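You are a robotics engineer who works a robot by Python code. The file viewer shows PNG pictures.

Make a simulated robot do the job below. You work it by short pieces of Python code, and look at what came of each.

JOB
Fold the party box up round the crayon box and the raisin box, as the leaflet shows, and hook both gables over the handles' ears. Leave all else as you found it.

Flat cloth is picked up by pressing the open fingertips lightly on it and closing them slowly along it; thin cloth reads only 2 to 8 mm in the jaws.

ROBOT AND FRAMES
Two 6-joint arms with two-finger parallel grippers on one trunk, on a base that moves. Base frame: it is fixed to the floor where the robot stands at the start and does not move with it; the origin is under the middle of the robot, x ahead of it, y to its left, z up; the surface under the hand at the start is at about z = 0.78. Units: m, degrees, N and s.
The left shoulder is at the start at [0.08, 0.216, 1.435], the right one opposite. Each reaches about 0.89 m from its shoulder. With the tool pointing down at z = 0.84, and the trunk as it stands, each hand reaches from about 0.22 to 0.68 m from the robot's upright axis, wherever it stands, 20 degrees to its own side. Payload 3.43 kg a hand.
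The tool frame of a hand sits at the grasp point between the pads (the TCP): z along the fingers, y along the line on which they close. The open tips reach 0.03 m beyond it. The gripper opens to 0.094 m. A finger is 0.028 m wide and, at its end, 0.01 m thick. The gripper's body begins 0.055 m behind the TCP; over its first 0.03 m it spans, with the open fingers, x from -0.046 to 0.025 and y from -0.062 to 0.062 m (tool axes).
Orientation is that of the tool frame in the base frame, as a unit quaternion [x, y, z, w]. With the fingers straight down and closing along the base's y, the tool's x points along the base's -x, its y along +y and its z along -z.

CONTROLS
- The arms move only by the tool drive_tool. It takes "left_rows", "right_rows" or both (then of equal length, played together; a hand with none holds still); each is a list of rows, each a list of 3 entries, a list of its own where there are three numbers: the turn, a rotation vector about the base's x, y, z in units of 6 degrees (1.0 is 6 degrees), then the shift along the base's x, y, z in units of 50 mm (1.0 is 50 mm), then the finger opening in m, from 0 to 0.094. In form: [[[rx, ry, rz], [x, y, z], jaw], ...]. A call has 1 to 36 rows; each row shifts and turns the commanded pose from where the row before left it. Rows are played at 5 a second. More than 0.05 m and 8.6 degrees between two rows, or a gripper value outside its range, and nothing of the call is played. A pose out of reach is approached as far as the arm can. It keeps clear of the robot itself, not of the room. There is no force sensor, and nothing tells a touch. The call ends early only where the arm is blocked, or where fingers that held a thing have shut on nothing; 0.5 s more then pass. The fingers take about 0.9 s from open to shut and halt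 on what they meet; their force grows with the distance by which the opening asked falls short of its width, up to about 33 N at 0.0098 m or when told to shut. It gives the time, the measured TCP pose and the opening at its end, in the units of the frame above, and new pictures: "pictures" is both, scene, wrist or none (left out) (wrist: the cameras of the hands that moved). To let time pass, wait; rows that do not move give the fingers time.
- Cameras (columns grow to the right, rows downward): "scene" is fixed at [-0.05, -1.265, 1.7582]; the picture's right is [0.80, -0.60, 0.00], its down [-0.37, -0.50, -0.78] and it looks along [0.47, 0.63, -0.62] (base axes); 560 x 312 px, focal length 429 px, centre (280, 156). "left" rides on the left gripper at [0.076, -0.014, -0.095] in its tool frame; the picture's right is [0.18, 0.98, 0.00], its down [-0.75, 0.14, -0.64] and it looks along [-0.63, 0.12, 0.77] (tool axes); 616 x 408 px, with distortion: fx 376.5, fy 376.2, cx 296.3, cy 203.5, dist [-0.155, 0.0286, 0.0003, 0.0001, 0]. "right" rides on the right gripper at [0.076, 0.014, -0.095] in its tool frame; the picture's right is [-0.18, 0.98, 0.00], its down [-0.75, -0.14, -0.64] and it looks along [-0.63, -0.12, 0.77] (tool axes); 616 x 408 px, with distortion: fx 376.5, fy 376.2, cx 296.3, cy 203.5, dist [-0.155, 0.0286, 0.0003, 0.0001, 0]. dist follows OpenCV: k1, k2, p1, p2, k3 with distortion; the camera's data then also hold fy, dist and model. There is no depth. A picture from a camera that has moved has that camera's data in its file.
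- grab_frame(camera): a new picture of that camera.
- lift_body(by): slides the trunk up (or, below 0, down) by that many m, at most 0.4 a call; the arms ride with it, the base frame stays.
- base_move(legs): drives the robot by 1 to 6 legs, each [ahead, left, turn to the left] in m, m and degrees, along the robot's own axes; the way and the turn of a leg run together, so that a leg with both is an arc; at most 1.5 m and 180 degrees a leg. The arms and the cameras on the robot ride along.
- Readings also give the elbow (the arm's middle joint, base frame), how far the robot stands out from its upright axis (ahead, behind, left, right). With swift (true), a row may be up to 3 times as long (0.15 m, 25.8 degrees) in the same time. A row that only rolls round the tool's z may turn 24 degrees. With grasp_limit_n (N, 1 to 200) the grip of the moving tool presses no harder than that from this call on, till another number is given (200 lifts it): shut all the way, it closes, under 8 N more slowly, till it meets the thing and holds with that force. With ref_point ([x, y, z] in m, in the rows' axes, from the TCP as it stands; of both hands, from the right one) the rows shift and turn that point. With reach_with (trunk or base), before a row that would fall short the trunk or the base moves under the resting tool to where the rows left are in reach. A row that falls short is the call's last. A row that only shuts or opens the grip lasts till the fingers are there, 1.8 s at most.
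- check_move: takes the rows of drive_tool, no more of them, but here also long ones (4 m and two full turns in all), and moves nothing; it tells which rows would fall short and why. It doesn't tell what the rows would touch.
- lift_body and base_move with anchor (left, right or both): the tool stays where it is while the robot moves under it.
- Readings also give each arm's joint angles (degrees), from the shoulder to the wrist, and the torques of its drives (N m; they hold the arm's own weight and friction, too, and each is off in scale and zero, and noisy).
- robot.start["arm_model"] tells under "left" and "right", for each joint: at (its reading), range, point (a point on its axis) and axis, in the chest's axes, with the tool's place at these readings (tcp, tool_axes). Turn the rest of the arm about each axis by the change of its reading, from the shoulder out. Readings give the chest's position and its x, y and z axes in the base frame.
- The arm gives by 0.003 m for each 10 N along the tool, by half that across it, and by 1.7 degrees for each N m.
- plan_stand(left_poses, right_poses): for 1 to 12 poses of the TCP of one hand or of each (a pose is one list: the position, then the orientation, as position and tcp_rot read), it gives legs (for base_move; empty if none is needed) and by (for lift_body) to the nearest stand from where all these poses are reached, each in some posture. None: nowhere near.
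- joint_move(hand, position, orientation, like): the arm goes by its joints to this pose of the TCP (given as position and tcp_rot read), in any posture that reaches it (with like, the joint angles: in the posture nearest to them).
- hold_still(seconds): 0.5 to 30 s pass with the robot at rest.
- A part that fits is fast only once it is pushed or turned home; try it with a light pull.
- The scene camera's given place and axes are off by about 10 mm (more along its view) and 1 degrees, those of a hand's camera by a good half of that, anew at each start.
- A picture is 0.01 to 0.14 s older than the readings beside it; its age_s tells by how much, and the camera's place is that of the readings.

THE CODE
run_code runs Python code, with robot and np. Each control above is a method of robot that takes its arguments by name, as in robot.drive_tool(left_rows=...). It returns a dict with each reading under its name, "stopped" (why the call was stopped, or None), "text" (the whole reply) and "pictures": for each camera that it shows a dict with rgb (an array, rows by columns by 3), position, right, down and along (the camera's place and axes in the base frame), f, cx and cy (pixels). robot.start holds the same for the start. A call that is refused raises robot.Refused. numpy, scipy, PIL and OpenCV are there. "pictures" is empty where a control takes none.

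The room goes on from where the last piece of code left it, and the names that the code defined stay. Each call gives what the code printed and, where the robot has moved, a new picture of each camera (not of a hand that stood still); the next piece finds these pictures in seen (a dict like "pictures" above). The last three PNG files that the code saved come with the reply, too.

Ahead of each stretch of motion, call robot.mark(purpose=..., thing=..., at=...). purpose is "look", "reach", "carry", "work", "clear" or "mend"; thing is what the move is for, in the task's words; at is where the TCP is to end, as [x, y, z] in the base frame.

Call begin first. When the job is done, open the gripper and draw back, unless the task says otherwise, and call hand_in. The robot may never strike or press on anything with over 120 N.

Request:
begin()

```text
The code runs in /workdir/runs/start0.
t: 0.0
left_position: [0.5038, 0.5077, 0.9743]
left_tcp_rot: [0.001, 1.0, -0.001, 0.0]
left_opening: 0.0938
left_joint angles: [34.6, 27.1, 0.0, 78.7, 0.0, -105.8, -34.6]
left_joint torques: [0.5, 16.63, 0.2, 7.34, 0.01, 0.12, 0.01]
left_elbow: [0.2422, 0.3257, 1.128]
right_position: [0.401, -0.6164, 0.9688]
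right_tcp_rot: [0.0, 1.0, 0.0, -0.001]
right_opening: 0.0941
right_joint angles: [51.3, 27.0, 0.0, 78.0, 0.0, -105.0, -51.3]
right_joint torques: [-1.46, 15.69, 0.02, 7.02, -0.07, -0.08, -0.05]
right_elbow: [0.1994, -0.3684, 1.1284]
trunk travel left (down, up): [-0.766, 0.074]
robot x, y, heading: [0.003, 0.003, 0.0]
stands out: [0.556, 0.332, 0.57, 0.679]
chest position: [0.0002, 0.0001, 1.4359]
chest axes: [[1.0, 0.0, -0.0002], [0.0, 1.0, 0.0], [0.0002, 0.0, 1.0]]
at 0 s; pictures: scene, right, left
```

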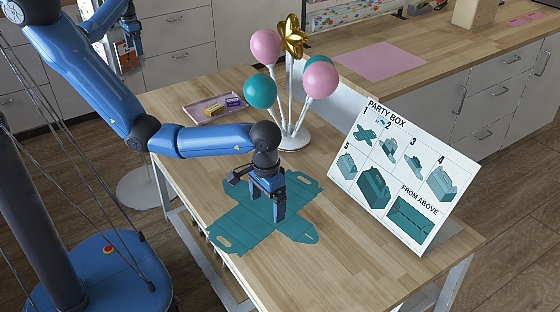

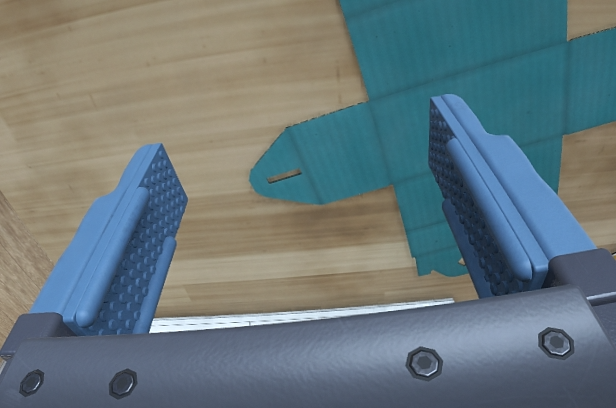

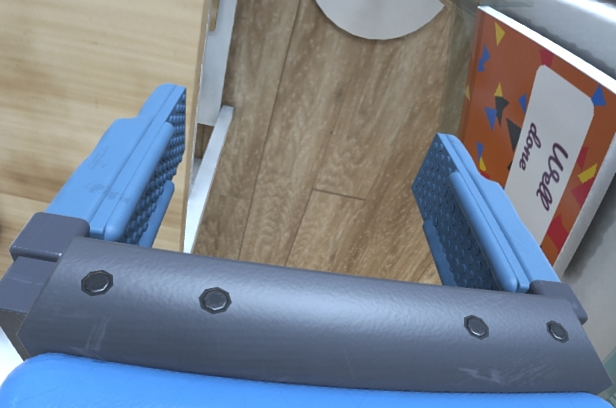

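```python
from PIL import Image
import cv2, json
print(robot.start.keys())
for k,v in robot.start['pictures'].items():
    print(k,{a:(b if a!='rgb' else b.shape) for a,b in v.items()})
print(robot.start['arm_model'])
ims=[]
for i in range(8):
    r=robot.grab_frame(camera='scene')
    ims.append(r['pictures']['scene']['rgb'].astype(float))
print(r['text'])
m=np.mean(ims,0).astype(np.uint8)
print(np.std(ims,0).mean())
Image.fromarray(m).resize((1680,936),Image.LANCZOS).save('scene.png')
Image.fromarray(m[90:265,320:490]).resize((170*7,175*7),Image.LANCZOS).save('leaf.png')
```

```text
dict_keys(['stopped', 'text', 't', 'left_position', 'left_tcp_rot', 'left_opening', 'left_joint angles', 'left_joint torques', 'left_elbow', 'right_position', 'right_tcp_rot', 'right_opening', 'right_joint angles', 'right_joint torques', 'right_elbow', 'trunk travel left (down, up)', 'robot x, y, heading', 'stands out', 'chest position', 'chest axes', 'pictures', 'arm_model'])
scene {'position': array([-0.05  , -1.265 ,  1.7582]), 'right': array([ 0.8028, -0.5963,  0.    ]), 'down': array([-0.3722, -0.5011, -0.7812]), 'along': array([ 0.4658,  0.6272, -0.6242]), 'f': 428.6, 'cx': 280.0, 'cy': 156.0, 'age_s': 0.1, 'rgb': (312, 560, 3)}
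right {'position': array([ 0.3243, -0.6044,  1.0639]), 'right': array([ 1.841e-01,  9.829e-01, -1.000e-04]), 'down': array([ 0.7537, -0.141 ,  0.642 ]), 'along': array([ 0.631 , -0.1183, -0.7667]), 'f': 376.5, 'cx': 296.3, 'cy': 203.5, 'fy': 376.2, 'dist': array([-1.55e-01,  2.86e-02,  3.00e-04,  1.00e-04,  0.00e+00]), 'model': 'radial', 'age_s': 0.09, 'rgb': (408, 616, 3)}
left {'position': array([0.4275, 0.4942, 1.0708]), 'right': array([-0.1841,  0.9829, -0.0011]), 'down': array([0.7534, 0.1418, 0.6421]), 'along': array([ 0.6313,  0.1174, -0.7666]), 'f': 376.5, 'cx': 296.3, 'cy': 203.5, 'fy': 376.2, 'dist': array([-1.55e-01,  2.86e-02,  3.00e-04,  1.00e-04,  0.00e+00]), 'model': 'radial', 'age_s': 0.089, 'rgb': (408, 616, 3)}
{'left': {'at': [34.63, 27.14, 0.0, 78.69, 0.0, -105.82, -34.63], 'range': [[-107.0, 107.0], [-66.0, 124.0], [0.0, 0.0], [2.0, 147.0], [-164.0, 164.0], [-115.0, 115.0], [-172.0, 172.0]], 'point': [[0.0797, 0.2157, 0.1021], [0.0797, 0.2157, 0.0002], [0.1205, 0.2438, -0.0965], [0.2429, 0.3283, -0.3054], [0.3316, 0.3896, -0.3133], [0.5026, 0.5077, -0.2544], [0.5026, 0.5077, -0.3244]], 'axis': [[-0.0002, 0.0, 1.0], [0.5683, -0.8228, 0.0001], [0.0, 0.0, 0.0], [0.5683, -0.8228, 0.0001], [-0.7916, -0.5468, -0.2729], [0.5683, -0.8228, 0.0001], [-0.0002, 0.0, 1.0]], 'slides': [False, False, False, False, False, False, False], 'tcp': [0.5026, 0.5077, -0.4594], 'tool_axes': [[-1.0, 0.0, -0.0002], [0.0, 1.0, 0.0], [0.0002, 0.0, -1.0]]}, 'right': {'at': [51.31, 27.0, 0.0, 77.97, 0.0, -104.98, -51.31], 'range': [[-107.0, 107.0], [-66.0, 124.0], [0.0, 0.0], [2.0, 147.0], [-164.0, 164.0], [-115.0, 115.0], [-172.0, 172.0]], 'point': [[0.0797, -0.2156, 0.1021], [0.0797, -0.2156, 0.0002], [0.1106, -0.2541, -0.0966], [0.2032, -0.3698, -0.3059], [0.2706, -0.4539, -0.3153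], [0.401, -0.6167, -0.2595], [0.401, -0.6167, -0.3295]], 'axis': [[0.0002, 0.0, -1.0], [-0.7806, -0.6251, -0.0002], [0.0, 0.0, 0.0], [-0.7806, -0.6251, -0.0002], [0.6038, -0.754, 0.2585], [-0.7806, -0.6251, -0.0001], [0.0001, -0.0001, -1.0]], 'slides': [False, False, False, False, False, False, False], 'tcp': [0.401, -0.6167, -0.4645], 'tool_axes': [[-1.0, 0.0, -0.0001], [0.0, 1.0, -0.0001], [0.0001, -0.0001, -1.0]]}}
taken
0.6885399795001476
at 0 s; pictures: scene.png, leaf.png
```

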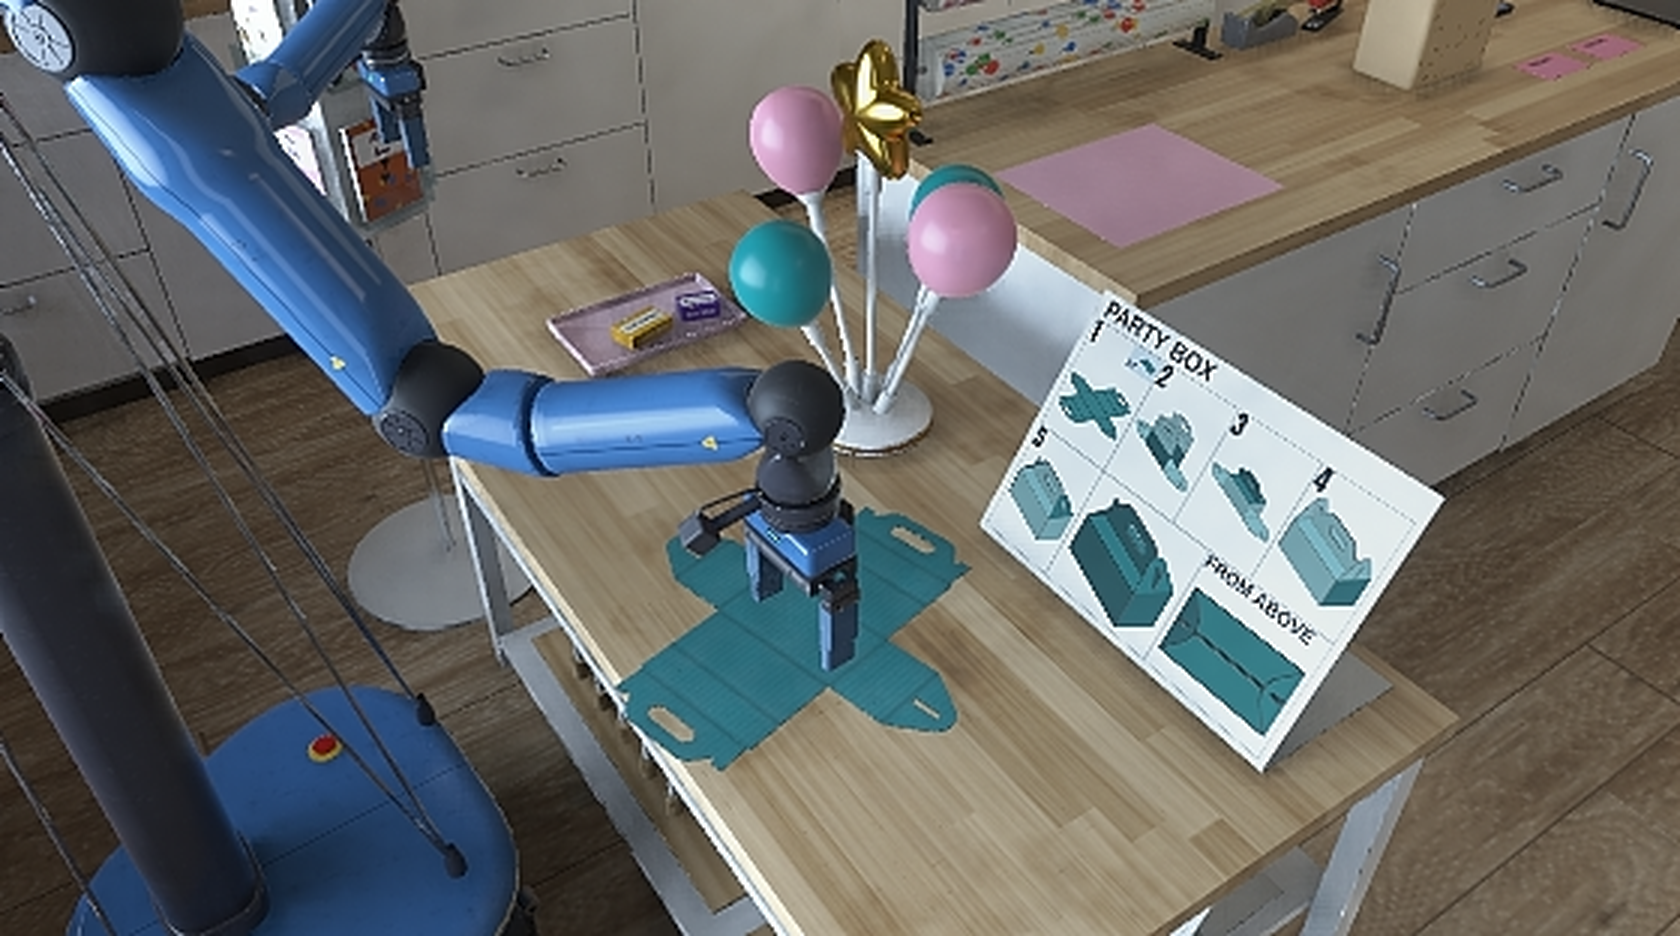

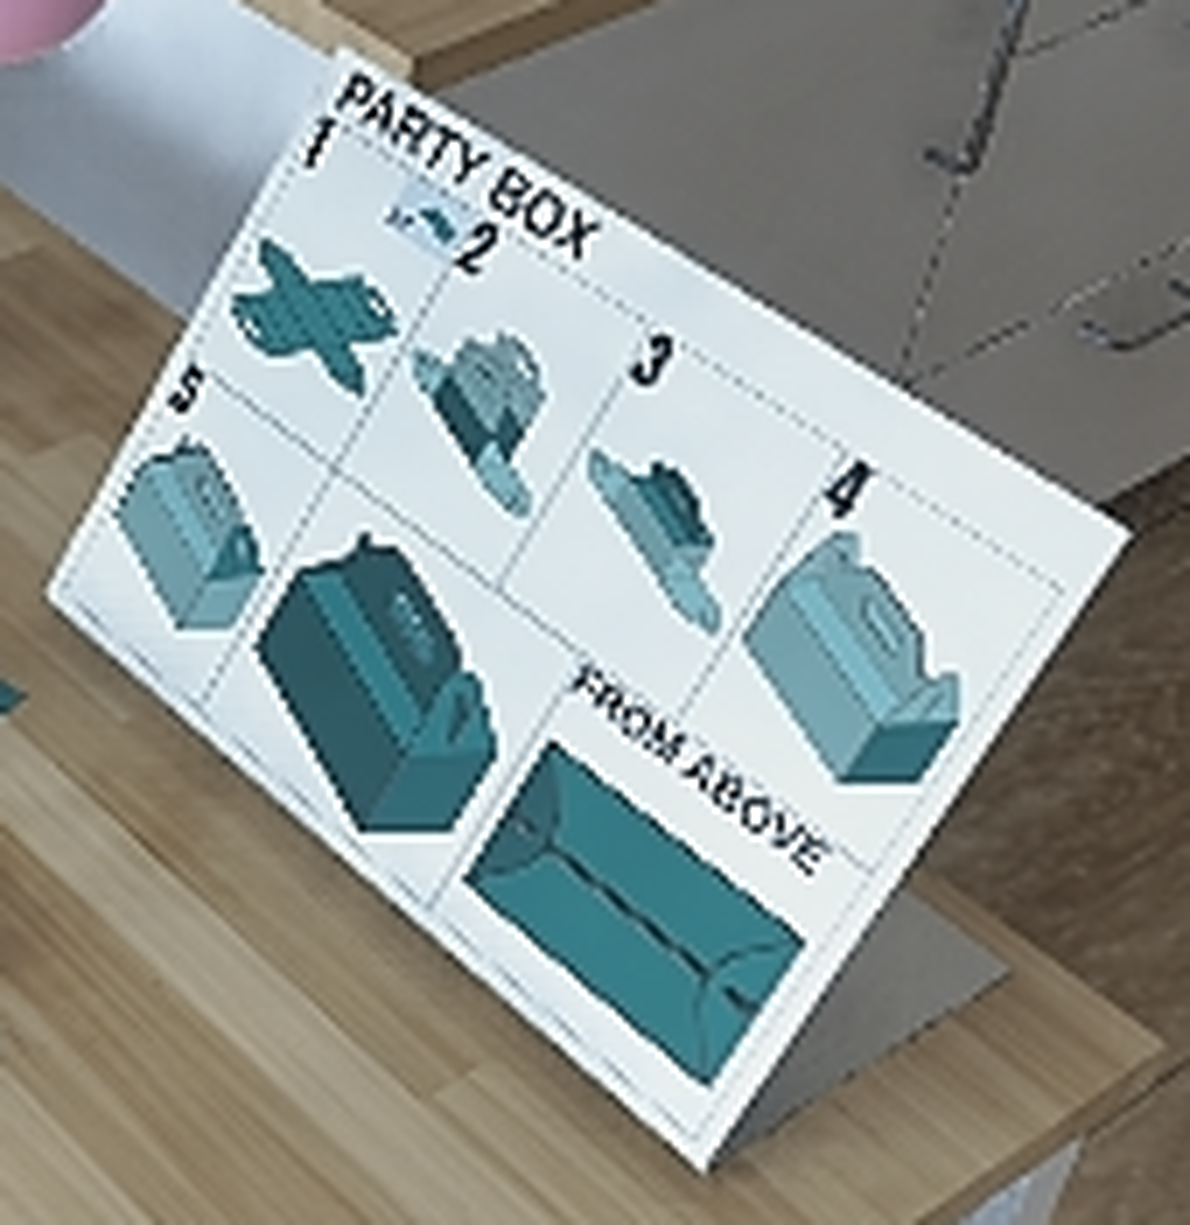

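```python
from scipy.spatial.transform import Rotation as Rot
from PIL import ImageDraw
def proj(c,P):
    P=np.asarray(P,float); d=P-c['position']
    x=d@c['right']; y=d@c['down']; z=d@c['along']
    z=np.where(z<1e-3,1e-3,z)
    x=x/z; y=y/z
    if 'dist' in c:
        k1,k2,p1,p2,k3=c['dist']; r2=np.minimum(x*x+y*y,100); s=1+k1*r2+k2*r2*r2
        x,y=x*s+2*p1*x*y+p2*(r2+2*x*x), y*s+p1*(r2+2*y*y)+2*p2*x*y
    return np.stack([c['cx']+c['f']*x, c['cy']+c.get('fy',c['f'])*y],-1)
def ray(c,u,v):
    if 'dist' in c:
        K=np.array([[c['f'],0,c['cx']],[0,c['fy'],c['cy']],[0,0,1]])
        x,y=cv2.undistortPointsIter(np.array([[[u,v]]],float),K,np.array(c['dist']),None,None,(3,50,1e-9))[0,0]
    else: x,y=(u-c['cx'])/c['f'],(v-c['cy'])/c['f']
    d=x*c['right']+y*c['down']+c['along']; return d/np.linalg.norm(d)
def onz(c,u,v,z):
    d=ray(c,u,v); return c['position']+d*(z-c['position'][2])/d[2]
def ortho(c,x0,x1,y0,y1,z,res=0.001,grid=0.05,img=None):
    xs=np.arange(x1,x0,-res); ys=np.arange(y1,y0,-res)
    X,Y=np.meshgrid(xs,ys,indexing='ij')
    uv=proj(c,np.stack([X,Y,np.full_like(X,z)],-1)).astype(np.float32)
    o=cv2.remap(c['rgb'] if img is None else img,uv[...,0],uv[...,1],cv2.INTER_CUBIC)
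    im=Image.fromarray(o); d=ImageDraw.Draw(im)
    if grid:
      for x in np.arange(np.ceil(x0/grid)*grid,x1,grid):
        d.text((0,(x1-x)/res),'%.2f'%x,fill='red')
        for y in np.arange(np.ceil(y0/grid)*grid,y1,grid):
            u,v=(y1-y)/res,(x1-x)/res
            d.line([u-3,v,u+3,v],fill='red'); d.line([u,v-3,u,v+3],fill='red')
      for y in np.arange(np.ceil(y0/grid)*grid,y1,grid): d.text(((y1-y)/res,0),'%.2f'%y,fill='red')
    return im
def avg(cam,n=6):
    ims=[]
    for i in range(n):
        c=robot.grab_frame(camera=cam)['pictures'][cam]; ims.append(c['rgb'].astype(float))
    c=dict(c); c['rgb']=np.mean(ims,0).round().astype(np.uint8); return c
S0=avg('scene'); R0=avg('right'); L0=avg('left')
ortho(S0,0.1,1.1,-1.1,0.6,0.78,0.00125).save('o1.png')
ortho(R0,0.2,0.8,-0.85,-0.25,0.78,0.0006).save('o2.png')
src=np.float32([[1107,290],[1446,498],[1263,770],[980,525]])/3-0.33
H=cv2.getPerspectiveTransform(src,np.float32([[0,0],[1400,0],[1400,1000],[0,1000]]))
Image.fromarray(cv2.warpPerspective(S0['rgb'],H,(1400,1000),flags=cv2.INTER_CUBIC)).save('leaf.png')
```

```text
at 0 s; pictures: o1.png, o2.png, leaf.png
```

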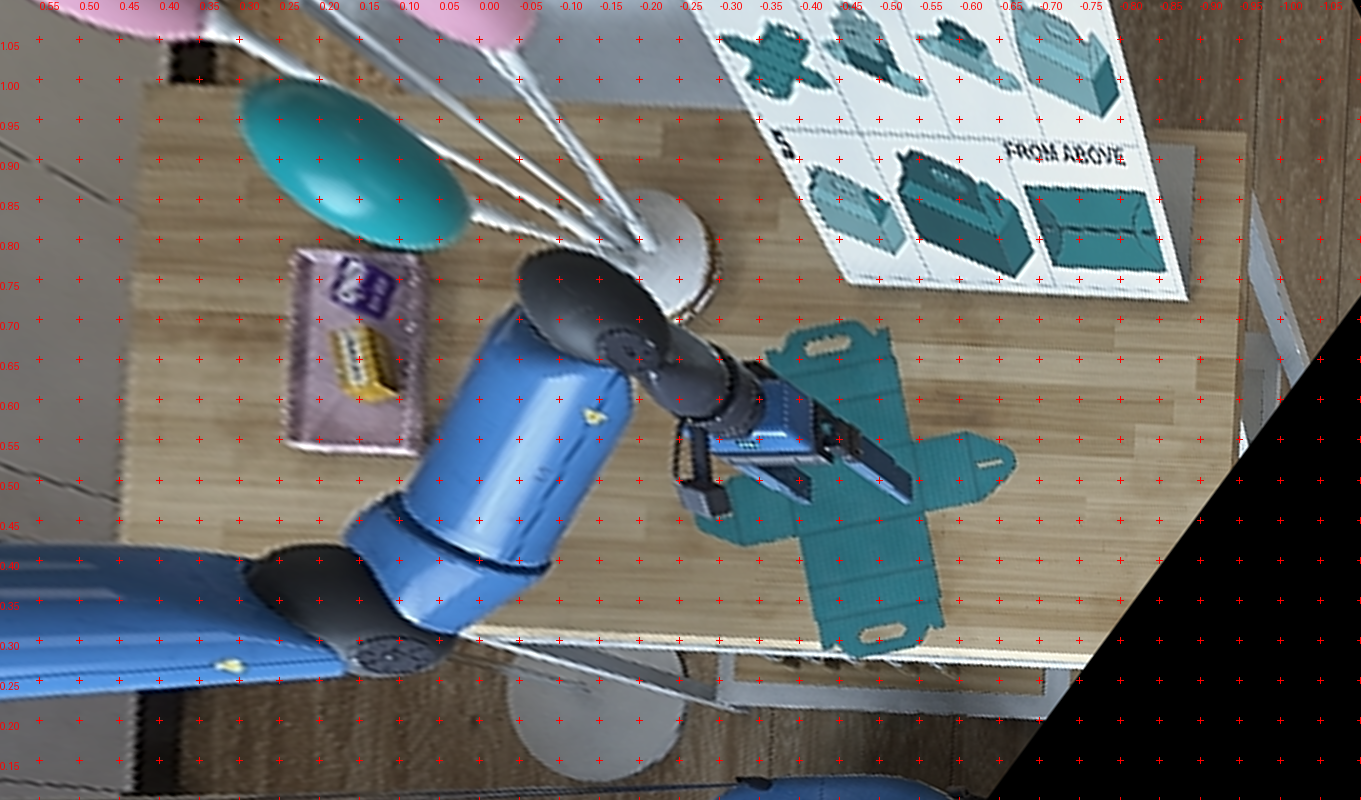

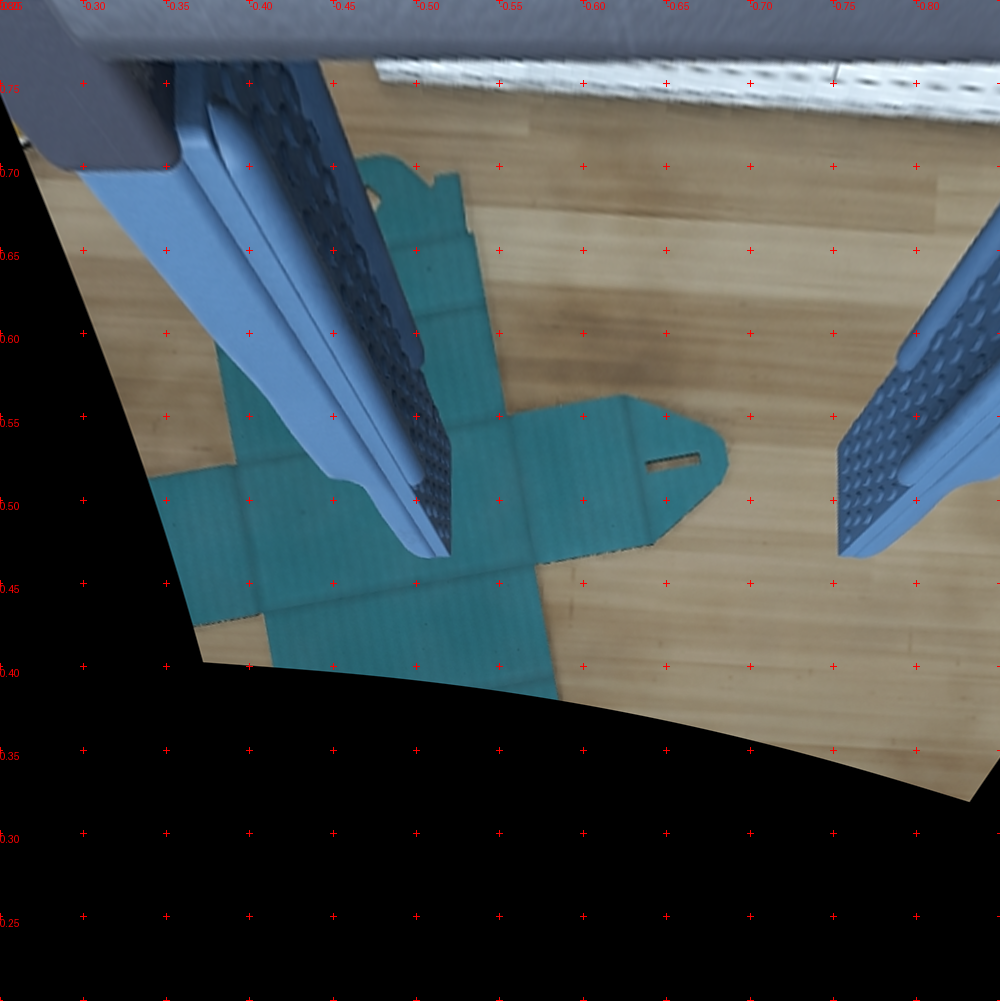

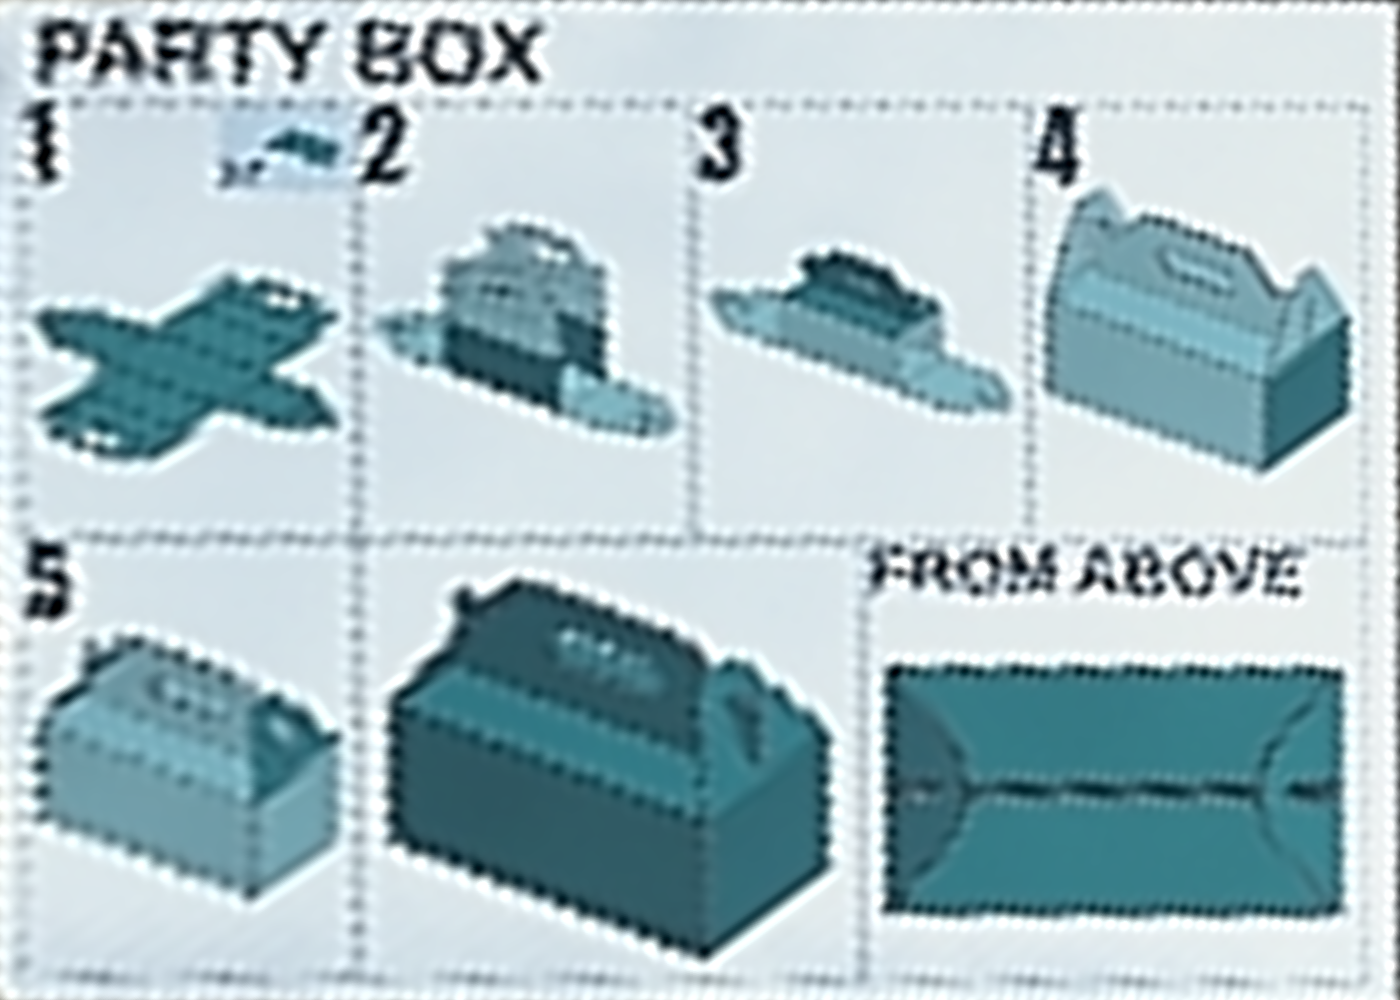

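```python
def crop(c,x0,y0,x1,y1,s,name,pts=None,step=None,lines=None):
    im=Image.fromarray(c['rgb'][y0:y1,x0:x1]).resize(((x1-x0)*s,(y1-y0)*s),Image.BICUBIC)
    d=ImageDraw.Draw(im); step=step or (10 if s>=6 else 20 if s>=3 else 50)
    for x in range((x0//step+1)*step,x1,step):
        u=(x-x0+.5)*s; d.line([u,0,u,6],fill='red'); d.text((u+2,6),str(x),fill='red')
    for y in range((y0//step+1)*step,y1,step):
        v=(y-y0+.5)*s; d.line([0,v,6,v],fill='red'); d.text((8,v-4),str(y),fill='red')
    if pts is not None:
        for p in pts:
            u,v=(p[0]-x0+.5)*s,(p[1]-y0+.5)*s; d.ellipse([u-2,v-2,u+2,v+2],outline='red')
    if lines is not None:
        for L in lines:
            d.line([((p[0]-x0+.5)*s,(p[1]-y0+.5)*s) for p in L],fill='yellow')
    im.save(name); return im
crop(S0,175,80,260,135,14,'a.png')
crop(S0,185,160,335,290,8,'b.png')
crop(R0,240,80,480,290,5,'c.png')
```

```text
at 0 s; pictures: a.png, b.png, c.png
```

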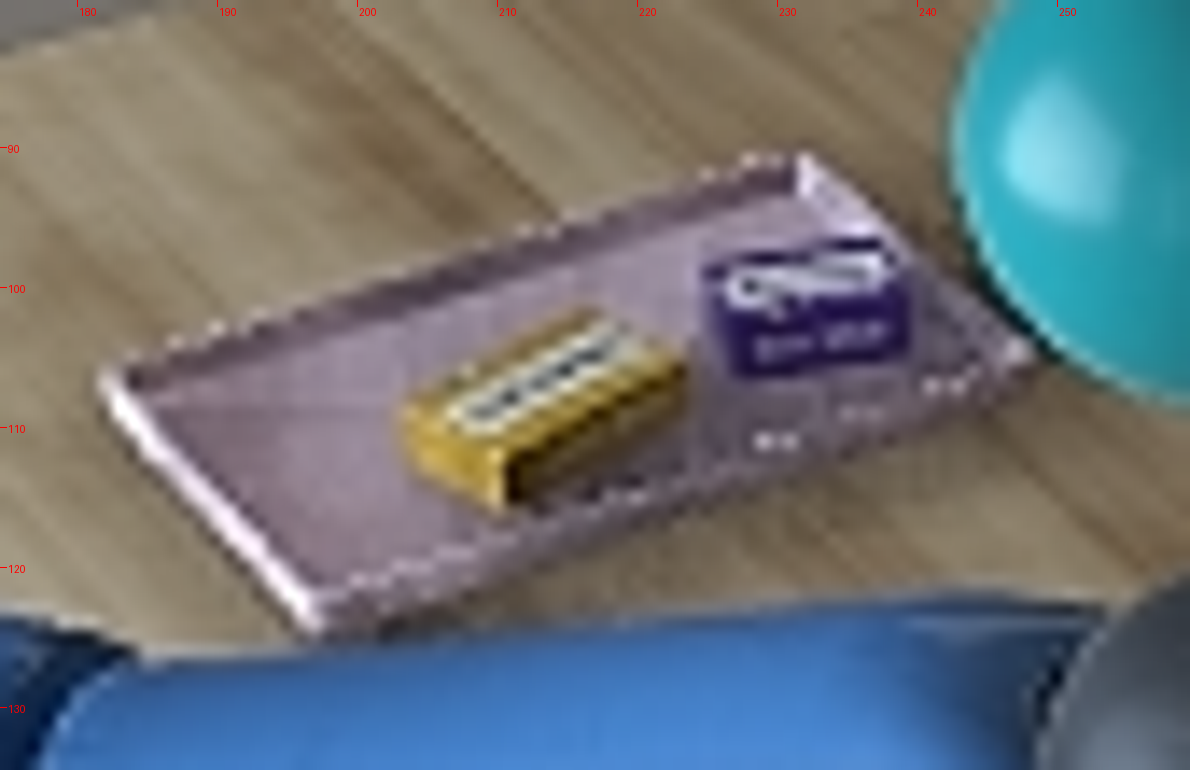

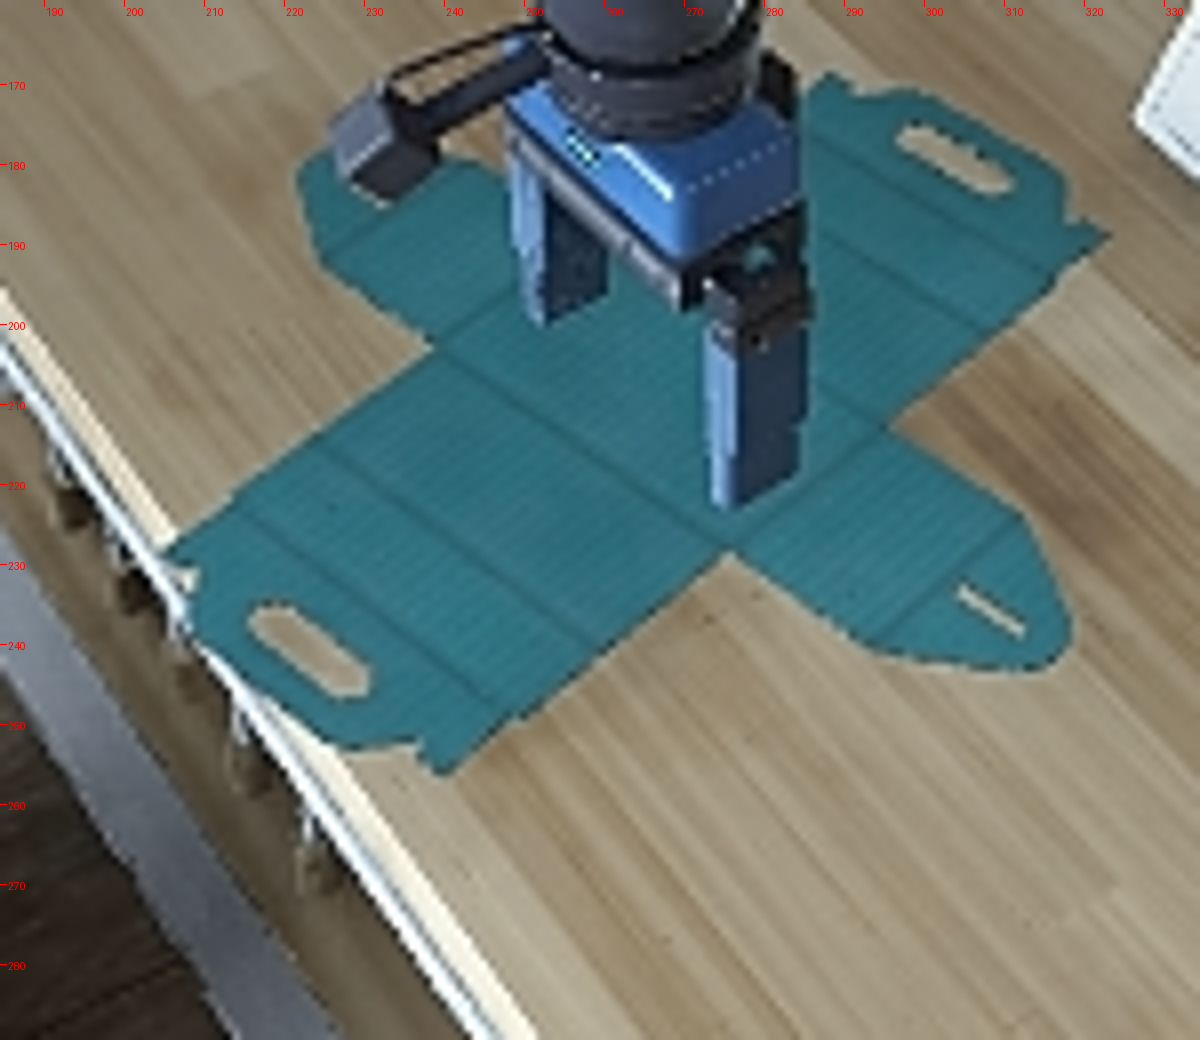

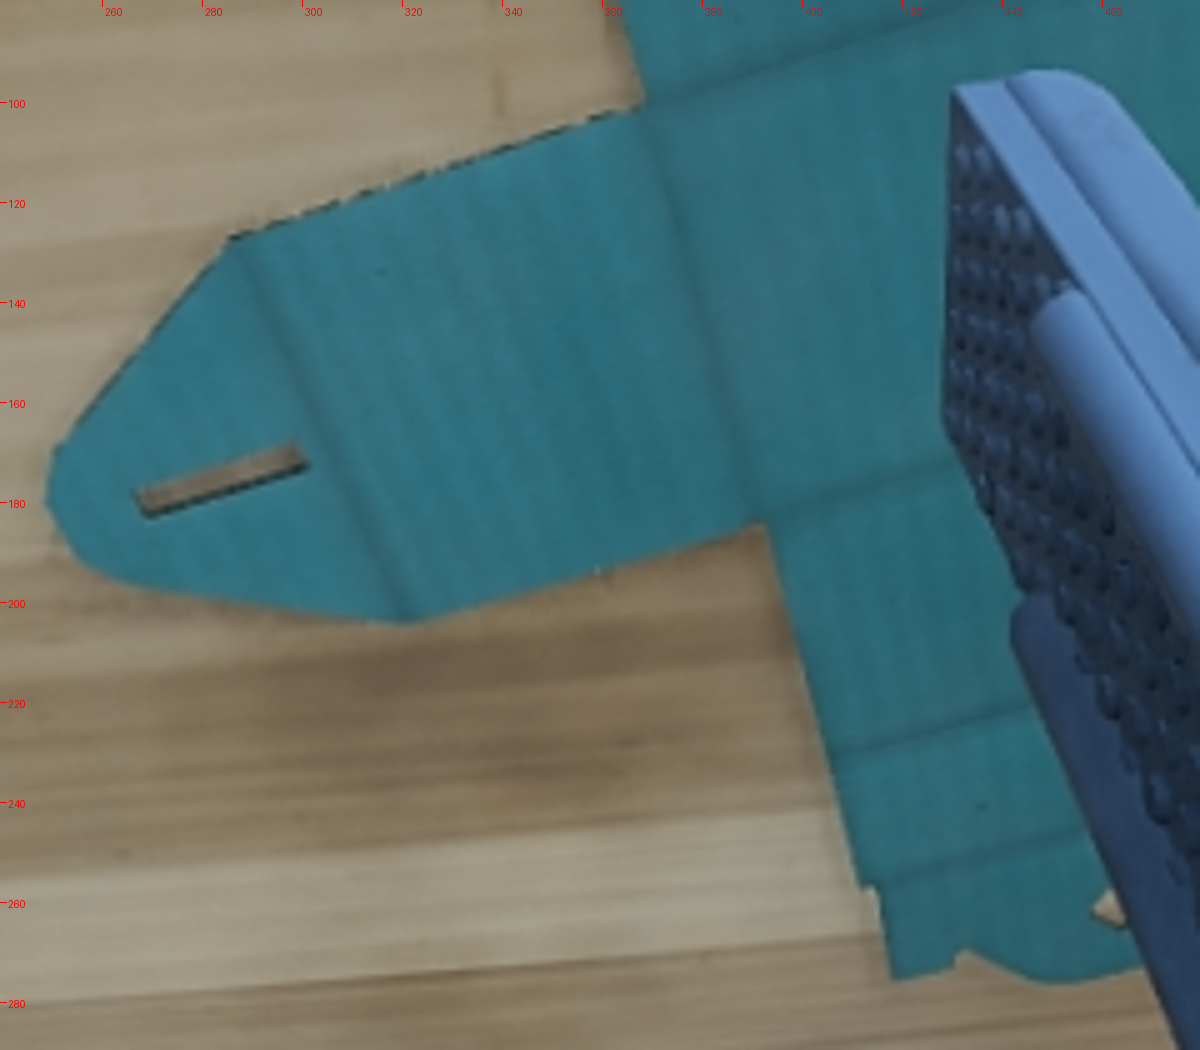

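```python
np.set_printoptions(precision=4,suppress=True,linewidth=160)
def cp(px,py,x0,y0,s): return (px/s+x0-.5,py/s+y0-.5)
for nm,pts,z in [('cray',[(395,408),(505,458),(690,358),(590,308)],0.808),('crayb',[(505,507),(690,405),(400,457)],0.783),('rais',[(700,262),(728,322),(912,295),(880,238)],0.81),('raisb',[(733,380),(912,355)],0.783),('tray',[(100,375),(315,610),(1040,345),(805,152)],0.795)]:
    print(nm,np.array([onz(S0,*cp(*p,175,80,14),z) for p in pts]))
print('blank R0')
for p in [(647,103),(767,522),(230,238),(415,623),(45,497),(135,492),(147,515),(297,440),(310,463),(860,888),(877,886),(892,980),(955,967),(957,950),(1050,983)]:
    print(p,onz(R0,*cp(*p,240,80,5),0.7816))
print('blank S0')
for p in [(730,550),(888,427),(433,347),(870,648),(1022,512),(442,775),(1110,237),(830,72),(160,552)]:
    print(p,onz(S0,*cp(*p,185,160,8),0.7816))
AM=robot.start['arm_model']
JI=[0,1,3,4,5,6]
def fk(h,q,full=False):
    m=AM[h]; R=np.eye(3); t=np.zeros(3); P=[];A=[]
    for i in JI:
        a=np.array(m['axis'][i]); a/=np.linalg.norm(a); p=np.array(m['point'][i])
        P.append(R@p+t); A.append(R@a)
        Ri=cv2.Rodrigues(a*np.radians(q[i]-m['at'][i]))[0]
        t=R@(p-Ri@p)+t; R=R@Ri
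    pos=R@np.array(m['tcp'])+t; Rt=R@np.array(m['tool_axes']).T
    return (pos,Rt,np.array(P),np.array(A)) if full else (pos,Rt)
def ik(h,pos,Rt,q0,chest,head=0,it=60):
    Rc=Rot.from_euler('z',head,degrees=True).as_matrix()
    pos=Rc.T@(np.array(pos)-chest); Rt=Rc.T@Rt
    q=np.array(q0,float); rg=np.array(AM[h]['range'])
    for k in range(it):
        p,R,P,A=fk(h,q,True)
        e=np.r_[pos-p,0.2*Rot.from_matrix(Rt@R.T).as_rotvec()]
        if np.linalg.norm(e)<1e-4: break
        J=np.vstack([np.cross(A,p-P).T,0.2*A.T])
        dq=J.T@np.linalg.solve(J@J.T+1e-4*np.eye(6),e)
        dq*=min(1,0.3/np.abs(dq).max())
        q[JI]+=np.degrees(dq); q=np.clip(q,rg[:,0],rg[:,1])
    return q,np.linalg.norm(e),(Rc@P.T).T+chest
def TR(z,y):
    z=np.array(z,float); z/=np.linalg.norm(z); y=np.array(y,float); y-=z*(y@z); y/=np.linalg.norm(y)
    return np.stack([np.cross(y,z),y,z],1)
def RZ(a): return Rot.from_euler('z',a,degrees=True).as_matrix()
def RA(ax,a): ax=np.array(ax,float); return Rot.from_rotvec(ax/np.linalg.norm(ax)*np.radians(a)).as_matrix()
def down(yaw,tilt=0):
    t=np.radians(tilt); return RZ(yaw)@TR([np.sin(t),0,-np.cos(t)],[0,1,0])
st=robot.start
for dz in [0,-0.1,-0.15,-0.2]:
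  for tilt in [0,15,25]:
    a=ik('left',[0.728,0.13,0.815],down(-20,tilt),st['left_joint angles'],np.array([0,0,1.436+dz]))
    b=ik('right',[0.635,0.135,0.815],down(15,tilt),st['right_joint angles'],np.array([0,0,1.436+dz]))
    print(dz,tilt,a[0].round(),round(a[1],3),b[0].round(),round(b[1],3),b[2][2])
```

```text
cray [[0.5898 0.1307 0.808 ]
 [0.6024 0.0877 0.808 ]
 [0.6737 0.1029 0.808 ]
 [0.6641 0.1454 0.808 ]]
crayb [[0.6064 0.0999 0.783 ]
 [0.679  0.1158 0.783 ]
 [0.5947 0.1425 0.783 ]]
rais [[0.7029 0.1457 0.81  ]
 [0.6918 0.1108 0.81  ]
 [0.7445 0.091  0.81  ]
 [0.7545 0.1251 0.81  ]]
raisb [[0.6968 0.1202 0.783 ]
 [0.7482 0.0998 0.783 ]]
tray [[0.5362 0.2191 0.795 ]
 [0.5286 0.0687 0.795 ]
 [0.7726 0.0648 0.795 ]
 [0.7764 0.2063 0.795 ]]
blank R0
(647, 103) [ 0.4604 -0.5704  0.7816]
(767, 522) [ 0.5496 -0.5536  0.7816]
(230, 238) [ 0.4726 -0.6415  0.7816]
(415, 623) [ 0.5621 -0.6229  0.7816]
(45, 497) [ 0.5191 -0.6862  0.7816]
(135, 492) [ 0.5211 -0.6694  0.7816]
(147, 515) [ 0.5267 -0.6684  0.7816]
(297, 440) [ 0.5152 -0.6378  0.7816]
(310, 463) [ 0.5206 -0.6364  0.7816]
(860, 888) [ 0.6586 -0.5342  0.7816]
(877, 886) [ 0.6587 -0.5303  0.7816]
(892, 980) [ 0.6938 -0.5257  0.7816]
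(955, 967) [ 0.6922 -0.5106  0.7816]
(957, 950) [ 0.6858 -0.5105  0.7816]
(1050, 983) [ 0.7037 -0.4865  0.7816]
blank S0
(730, 550) [ 0.4605 -0.5562  0.7816]
(888, 427) [ 0.5477 -0.5416  0.7816]
(433, 347) [ 0.4284 -0.3981  0.7816]
(870, 648) [ 0.4736 -0.625   0.7816]
(1022, 512) [ 0.5611 -0.6071  0.7816]
(442, 775) [ 0.3169 -0.5804  0.7816]
(1110, 237) [ 0.689  -0.5113  0.7816]
(830, 72) [ 0.66   -0.3576  0.7816]
(160, 552) [ 0.2876 -0.429   0.7816]
0 0 [ -8.  47.   0.  22.   0. -65. -12.] 0.083 [-32.  48.   0.  19.   0. -64.  17.] 0.086 [ 0.3516 -0.044   1.2649]
0 15 [ -6.  42.   0.  26.   4. -51. -15.] 0.048 [-34.  44.   0.  24.  -5. -51.  21.] 0.052 [ 0.3352 -0.0452  1.2402]
0 25 [ -6.  51.   0.   2.  10. -29. -21.] 0.033 [-35.  39.   0.  28. -10. -42.  25.] 0.035 [ 0.3202 -0.0491  1.2191]
-0.1 0 [ -8.  51.   0.  28.   0. -75. -12.] 0.035 [-32.  51.   0.  27.   0. -75.  17.] 0.038 [ 0.3592 -0.0393  1.1828]
-0.1 15 [ -6.  54.   0.  17.   4. -56. -15.] 0.0 [-34.  55.   0.  14.  -6. -55.  21.] 0.002 [ 0.3487 -0.036   1.1685]
-0.1 25 [ -6.  40.   0.  42.   7. -58. -17.] 0.0 [-35.  41.   0.  39. -10. -57.  23.] 0.0 [ 0.2989 -0.0631  1.0884]
-0.15 0 [ -8.  67.   0.   2.   0. -68. -12.] 0.02 [-32.  67.   0.   2.   0. -68.  17.] 0.022 [ 0.3582 -0.0399  1.1303]
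-0.15 15 [ -6.  46.   0.  42.   4. -74. -14.] 0.0 [-34.  47.   0.  40.  -5. -73.  20.] 0.0 [ 0.3218 -0.0539  1.0672]
-0.15 25 [ -6.  38.   0.  55.   6. -69. -15.] 0.0 [-35.  39.   0.  53.  -9. -69.  21.] 0.0 [ 0.2897 -0.0696  1.0268]
-0.2 0 [ -8.  68.   0.   8.   0. -76. -12.] 0.004 [-32.  69.   0.   5.   0. -74.  17.] 0.007 [ 0.3667 -0.0345  1.1037]
-0.2 15 [ -6.  45.   0.  53.   4. -83. -14.] 0.0 [-34.  46.   0.  51.  -5. -83.  19.] 0.0 [ 0.3179 -0.0565  1.0111]
-0.2 25 [ -6.  38.   0.  64.   6. -78. -14.] 0.0 [-35.  39.   0.  62.  -8. -77.  20.] 0.0 [ 0.2897 -0.0696  0.9767]
at 0 s; pictures: none, as the robot has not moved
```

```python
from scipy.interpolate import PchipInterpolator, CubicSpline
from scipy.spatial.transform import Slerp, RotationSpline
from scipy.optimize import least_squares
last=robot.start
CMD={}
def meas(h,r=None):
    r=r or last; return np.array(r[h+'_position']),Rot.from_quat(r[h+'_tcp_rot']).as_matrix()
def sync(h=None):
    for k in ([h] if h else ['left','right']):
        p,R=meas(k); CMD[k]=[p,R,CMD[k][2] if k in CMD else 0.094]
sync()
def ang(A,B): return np.degrees(Rot.from_matrix(A@B.T).magnitude())
def path(h,wps,n=None,v=0.03,w=6.0,ease=True,start=None):
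    W=[start or CMD[h]]
    for x in wps:
        x=list(x)+[None]*(3-len(x)); W.append([W[-1][i] if x[i] is None else x[i] for i in range(3)])
    P=np.array([x[0] for x in W],float); J=np.array([x[2] for x in W])
    d=[max(np.linalg.norm(P[i+1]-P[i])/v,ang(W[i+1][1],W[i][1])/w,1e-2) for i in range(len(W)-1)]
    s=np.r_[0,np.cumsum(d)]
    n=n or max(2,int(np.ceil(s[-1]*(1.3 if ease else 1))))
    t=np.arange(1,n+1)/n
    if ease: t=0.5*t+0.5*(3*t*t-2*t**3)
    t=np.clip(t*s[-1],0,s[-1])
    pp=PchipInterpolator(s,P)(t); rr=Slerp(s,Rot.from_matrix([x[1] for x in W]))(t).as_matrix(); jj=np.interp(t,s,J)
    return [[pp[i],rr[i],float(jj[i])] for i in range(n)]
def rows(h,T):
    p,R,_=CMD[h]; out=[]
    for q,S,j in T:
        out.append([(Rot.from_matrix(S@R.T).as_rotvec(degrees=True)/6).tolist(),((np.array(q)-p)/0.05).tolist(),float(np.clip(j,0,0.094))]); p,R=np.array(q),S
    return out
def pack(left,right):
    T={k:list(v) for k,v in [('left',left),('right',right)] if v}
    n=max(len(v) for v in T.values())
    for k in T: T[k]+= [T[k][-1]]*(n-len(T[k]))
    return T
def chk(left=None,right=None):
    T=pack(left,right); r=robot.check_move(**{k+'_rows':rows(k,v) for k,v in T.items()}); print(r['text']); return r
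LOG=[]
def rep(hs=('left','right')):
    for k in hs:
        p,R=meas(k); print(k,'p',p,'err mm',((p-CMD[k][0])*1000).round(1),'rot',Rot.from_matrix(R@CMD[k][1].T).as_rotvec(degrees=True).round(2),'open',last[k+'_opening'],'q',last[k+'_joint angles'],'tq',last[k+'_joint torques'])
def go(left=None,right=None,quiet=False,**kw):
    global last
    T=pack(left,right)
    r=robot.drive_tool(**{k+'_rows':rows(k,v) for k,v in T.items()},**kw); last=r; LOG.append(r)
    for k in T: CMD[k]=[np.array(T[k][-1][0]),T[k][-1][1],T[k][-1][2]]
    if not quiet: print('t',r['t'],'chest',r['chest position']); rep(T.keys())
    if r['stopped']:
        print('STOPPED',r['text']); sync(); raise RuntimeError('stopped')
    return r
def both(lw,rw,n=None,**kw):
    n=n or max(len(path('left',lw,**kw)),len(path('right',rw,**kw)))
    return dict(left=path('left',lw,n=n,**kw),right=path('right',rw,n=n,**kw))
T=both([([0.645,0.145,1.065],down(-20,22),0.07)],[([0.44,-0.35,1.04],down(6,10)),([0.47,-0.10,1.08],down(12,20),0.075)])
print(len(T['left'])); chk(**T)
```

```text
24
right hand would fall short: row 8, 9, 11 (row 8: joint 5 at its end (1 is at the shoulder); short by 0.009 m and 0.0 degrees; another posture of the arm reaches the last pose; with reach_with the robot looks for a place from which the rows are in reach)
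at 0 s; pictures: scene
```

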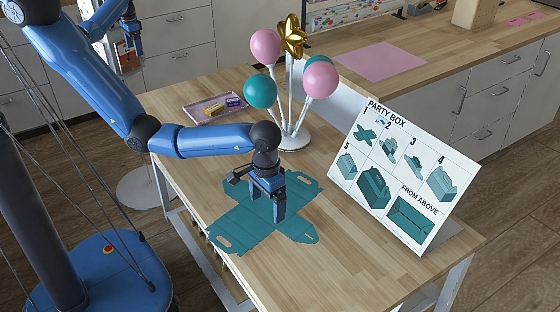

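```python
def sim(h,T,chest=None,head=None,q=None,pr=True):
    chest=np.array(last['chest position']) if chest is None else np.array(chest); head=last['robot x, y, heading'][2] if head is None else head
    q=last[h+'_joint angles'] if q is None else q; Q=[];E=[];PP=[]
    for p,R,j in T:
        q,e,P=ik(h,p,R,q,chest,head); Q.append(q);E.append(e);PP.append(P)
    Q=np.array(Q);PP=np.array(PP)
    if pr: print(h,'maxerr %.4f'%max(E),'min',Q.min(0).round(),'max',Q.max(0).round(),'step',np.abs(np.diff(Q,axis=0)).max().round() if len(Q)>1 else 0,'elbow zmin %.3f'%PP[:,2,2].min(),'end',Q[-1].round())
    return Q,np.array(E),PP
T=both([([0.645,0.145,1.04],down(-20,25),0.07)],[([0.42,-0.42,1.0],down(4,22)),([0.45,-0.08,1.05],down(12,25),0.075)])
sim('left',T['left']); sim('right',T['right'])
r=chk(**T)
```

```text
left maxerr 0.0001 min [  -5.   21.    0.   79.    1. -106.  -34.] max [ 34.  27.   0.  95.   7. -91. -14.] step 2.0 elbow zmin 1.110 end [ -5.  24.   0.  91.   6. -91. -14.]
right maxerr 0.0000 min [ -22.   -7.    0.   81.   -4. -107.  -51.] max [  51.   25.    0.  131.   15. -100.    8.] step 5.0 elbow zmin 1.072 end [ -22.   -1.    0.  128.   -4. -103.    8.]
every row is in reach
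at 0 s; pictures: scene
```

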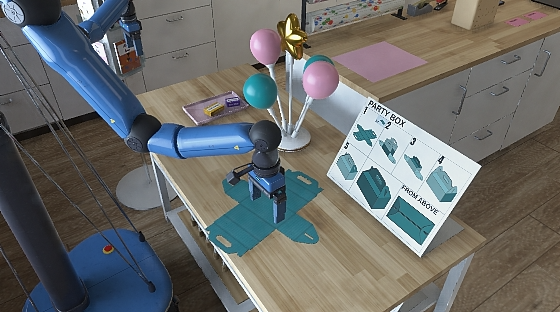

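```python
robot.mark(purpose='reach',thing='raisin box and crayon box',at=[0.645,0.145,0.92])
go(**T)
st1=last; S1=avg('scene'); L1=avg('left'); R1=avg('right')
```

```text
t 5.7 chest [0.0002, 0.0, 1.4359]
left p [0.6447 0.145  1.0406] err mm [-0.3 -0.   0.6] rot [0.03 0.14 0.3 ] open 0.069 q [-5.0, 24.3, 0.0, 91.8, 6.1, -91.9, -13.2] tq [0.49, 16.24, 0.05, 7.27, 0.16, 0.67, 0.01]
right p [ 0.449  -0.0799  1.0507] err mm [-1.   0.1  0.7] rot [-0.1   0.02  0.09] open 0.0738 q [-22.7, -0.4, 0.0, 128.1, -4.8, -103.0, 8.5] tq [-1.32, 6.75, 0.08, 6.95, -0.07, 0.43, -0.07]
at 6 s; pictures: scene, right, left
```

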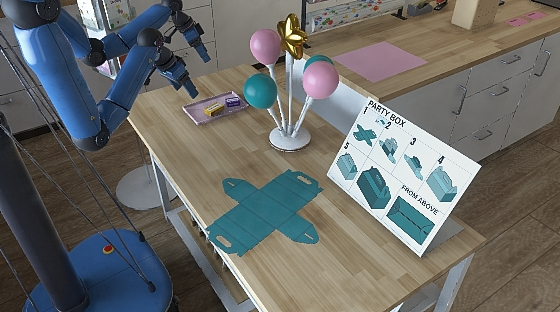

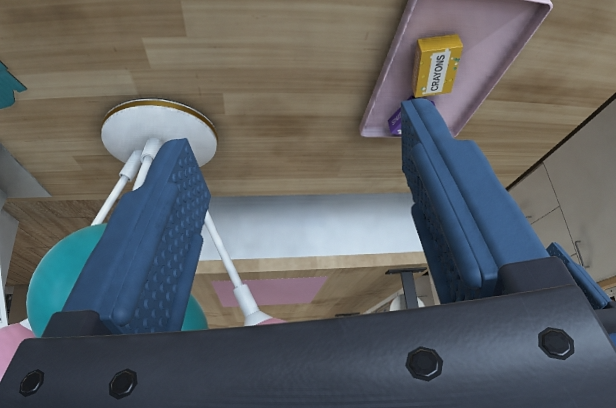

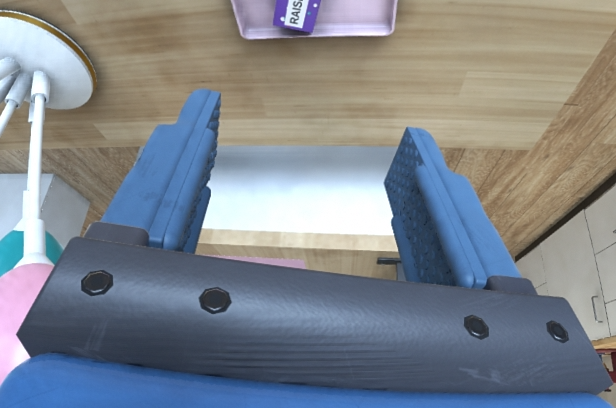

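```python
def tri(*obs):
    A=np.zeros((3,3));b=np.zeros(3);D=[]
    for c,(u,v) in obs:
        d=ray(c,u,v); M=np.eye(3)-np.outer(d,d); A+=M; b+=M@c['position']; D.append((M,c['position']))
    p=np.linalg.solve(A,b); return p,[round(float(np.linalg.norm(M@(p-o))),4) for M,o in D]
print('teal',tri((S1,(260,91)),(R1,(85,283))))
print('pinkL neck',tri((S1,(270,66)),(R1,(256,320)),(L1,(35,262))))
print('pinkR',tri((S1,(321,80)),(R1,(10,365))))
print('stand',tri((S1,(290,139)),(R1,(160,138))))
robot.mark(purpose='reach',thing='raisin box',at=[0.645,0.145,0.92])
def lift(by,**kw):
    global last
    z0=last['chest position'][2]
    r=robot.lift_body(by=by,**kw); last=r; LOG.append(r); print(r['stopped'],r['chest position'])
    sync(); rep()
lift(-0.13)
st2=last; S2=avg('scene'); L2=avg('left'); R2=avg('right')
```

```text
teal (array([ 0.6306, -0.236 ,  1.0357]), [0.0098, 0.0098])
pinkL neck (array([ 0.772 , -0.1043,  1.0371]), [0.0055, 0.0079, 0.0074])
pinkR (array([ 0.7633, -0.3848,  1.0954]), [0.0123, 0.0123])
stand (array([ 0.7615, -0.2357,  0.7935]), [0.0003, 0.0003])
None [0.001, -0.0, 1.3057]
left p [0.6434 0.145  0.9117] err mm [0. 0. 0.] rot [0. 0. 0.] open 0.069 q [-5.0, 24.3, 0.0, 91.9, 6.1, -92.0, -13.2] tq [0.34, 15.6, 0.19, 7.17, 0.14, 0.75, 0.0]
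right p [ 0.4497 -0.0801  0.9207] err mm [0. 0. 0.] rot [0. 0. 0.] open 0.0738 q [-22.6, -0.4, 0.0, 128.1, -4.8, -103.1, 8.5] tq [-1.62, 6.3, -0.02, 6.26, -0.13, 0.51, -0.03]
at 8 s; pictures: scene, right, left
```

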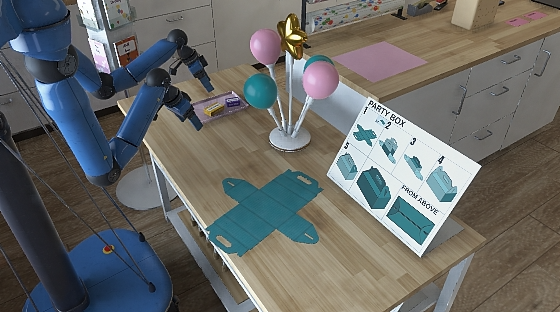

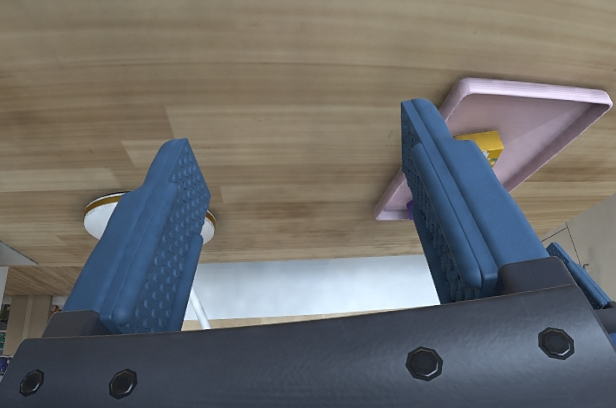

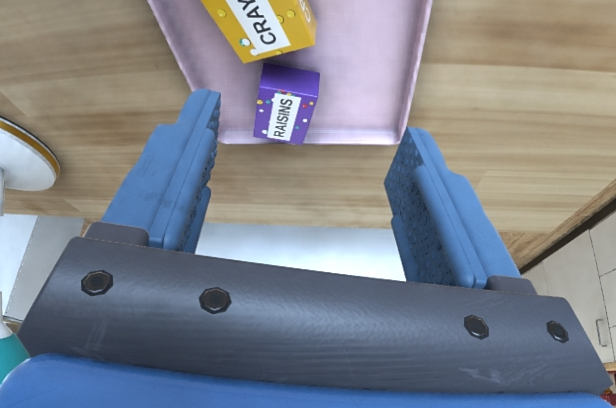

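```python
def toolcam(c,h,r):
    p,R=meas(h,r); d=dict(c)
    d['position']=R.T@(c['position']-p)
    for k in ['right','down','along']: d[k]=R.T@c[k]
    return d
def tips(o): return np.array([[sx*0.014,sy*o/2,0.03] for sy in(-1,1) for sx in (1,-1)])
def grid(ims,name,cols=2):
    w=max(i.size[0] for i in ims); h=max(i.size[1] for i in ims); G=Image.new('RGB',(w*cols,h*((len(ims)+cols-1)//cols)))
    for k,i in enumerate(ims): G.paste(i,((k%cols)*w,(k//cols)*h))
    G.save(name)
for h,cs in [('left',[(L0,st),(L2,st2)]),('right',[(R0,st),(R2,st2)])]:
    ims=[]
    for c,r in cs:
        tc=toolcam(c,h,r); uv=proj(tc,tips(r[h+'_opening'])); print(h,tc['position'],tc['along'],uv.round(1).tolist())
        for k in (0,2):
            m=uv[k:k+2].mean(0).astype(int)
            ims.append(crop(c,m[0]-45,m[1]-50,m[0]+45,m[1]+50,6,'/tmp/t.png',pts=uv))
    grid(ims,h+'.png')
crop(L2,195,0,415,160,6,'a.png')
```

```text
left [ 0.0763 -0.0138 -0.0965] [-0.6311  0.1202  0.7664] [[174.3, 95.8], [174.6, 159.3], [419.5, 137.6], [395.1, 192.8]]
left [ 0.0757 -0.0141 -0.095 ] [-0.632   0.1181  0.7659] [[208.7, 101.1], [205.5, 164.5], [392.3, 132.0], [370.2, 189.2]]
right [ 0.0769  0.012  -0.0949] [-0.6325 -0.1183  0.7654] [[175.9, 139.5], [200.1, 194.9], [424.1, 97.9], [423.0, 161.5]]
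right [ 0.0775  0.0131 -0.0953] [-0.6309 -0.1207  0.7666] [[199.6, 136.8], [221.6, 193.0], [394.2, 104.1], [396.4, 166.8]]
at 8 s; pictures: t.png, right.png, a.png
```

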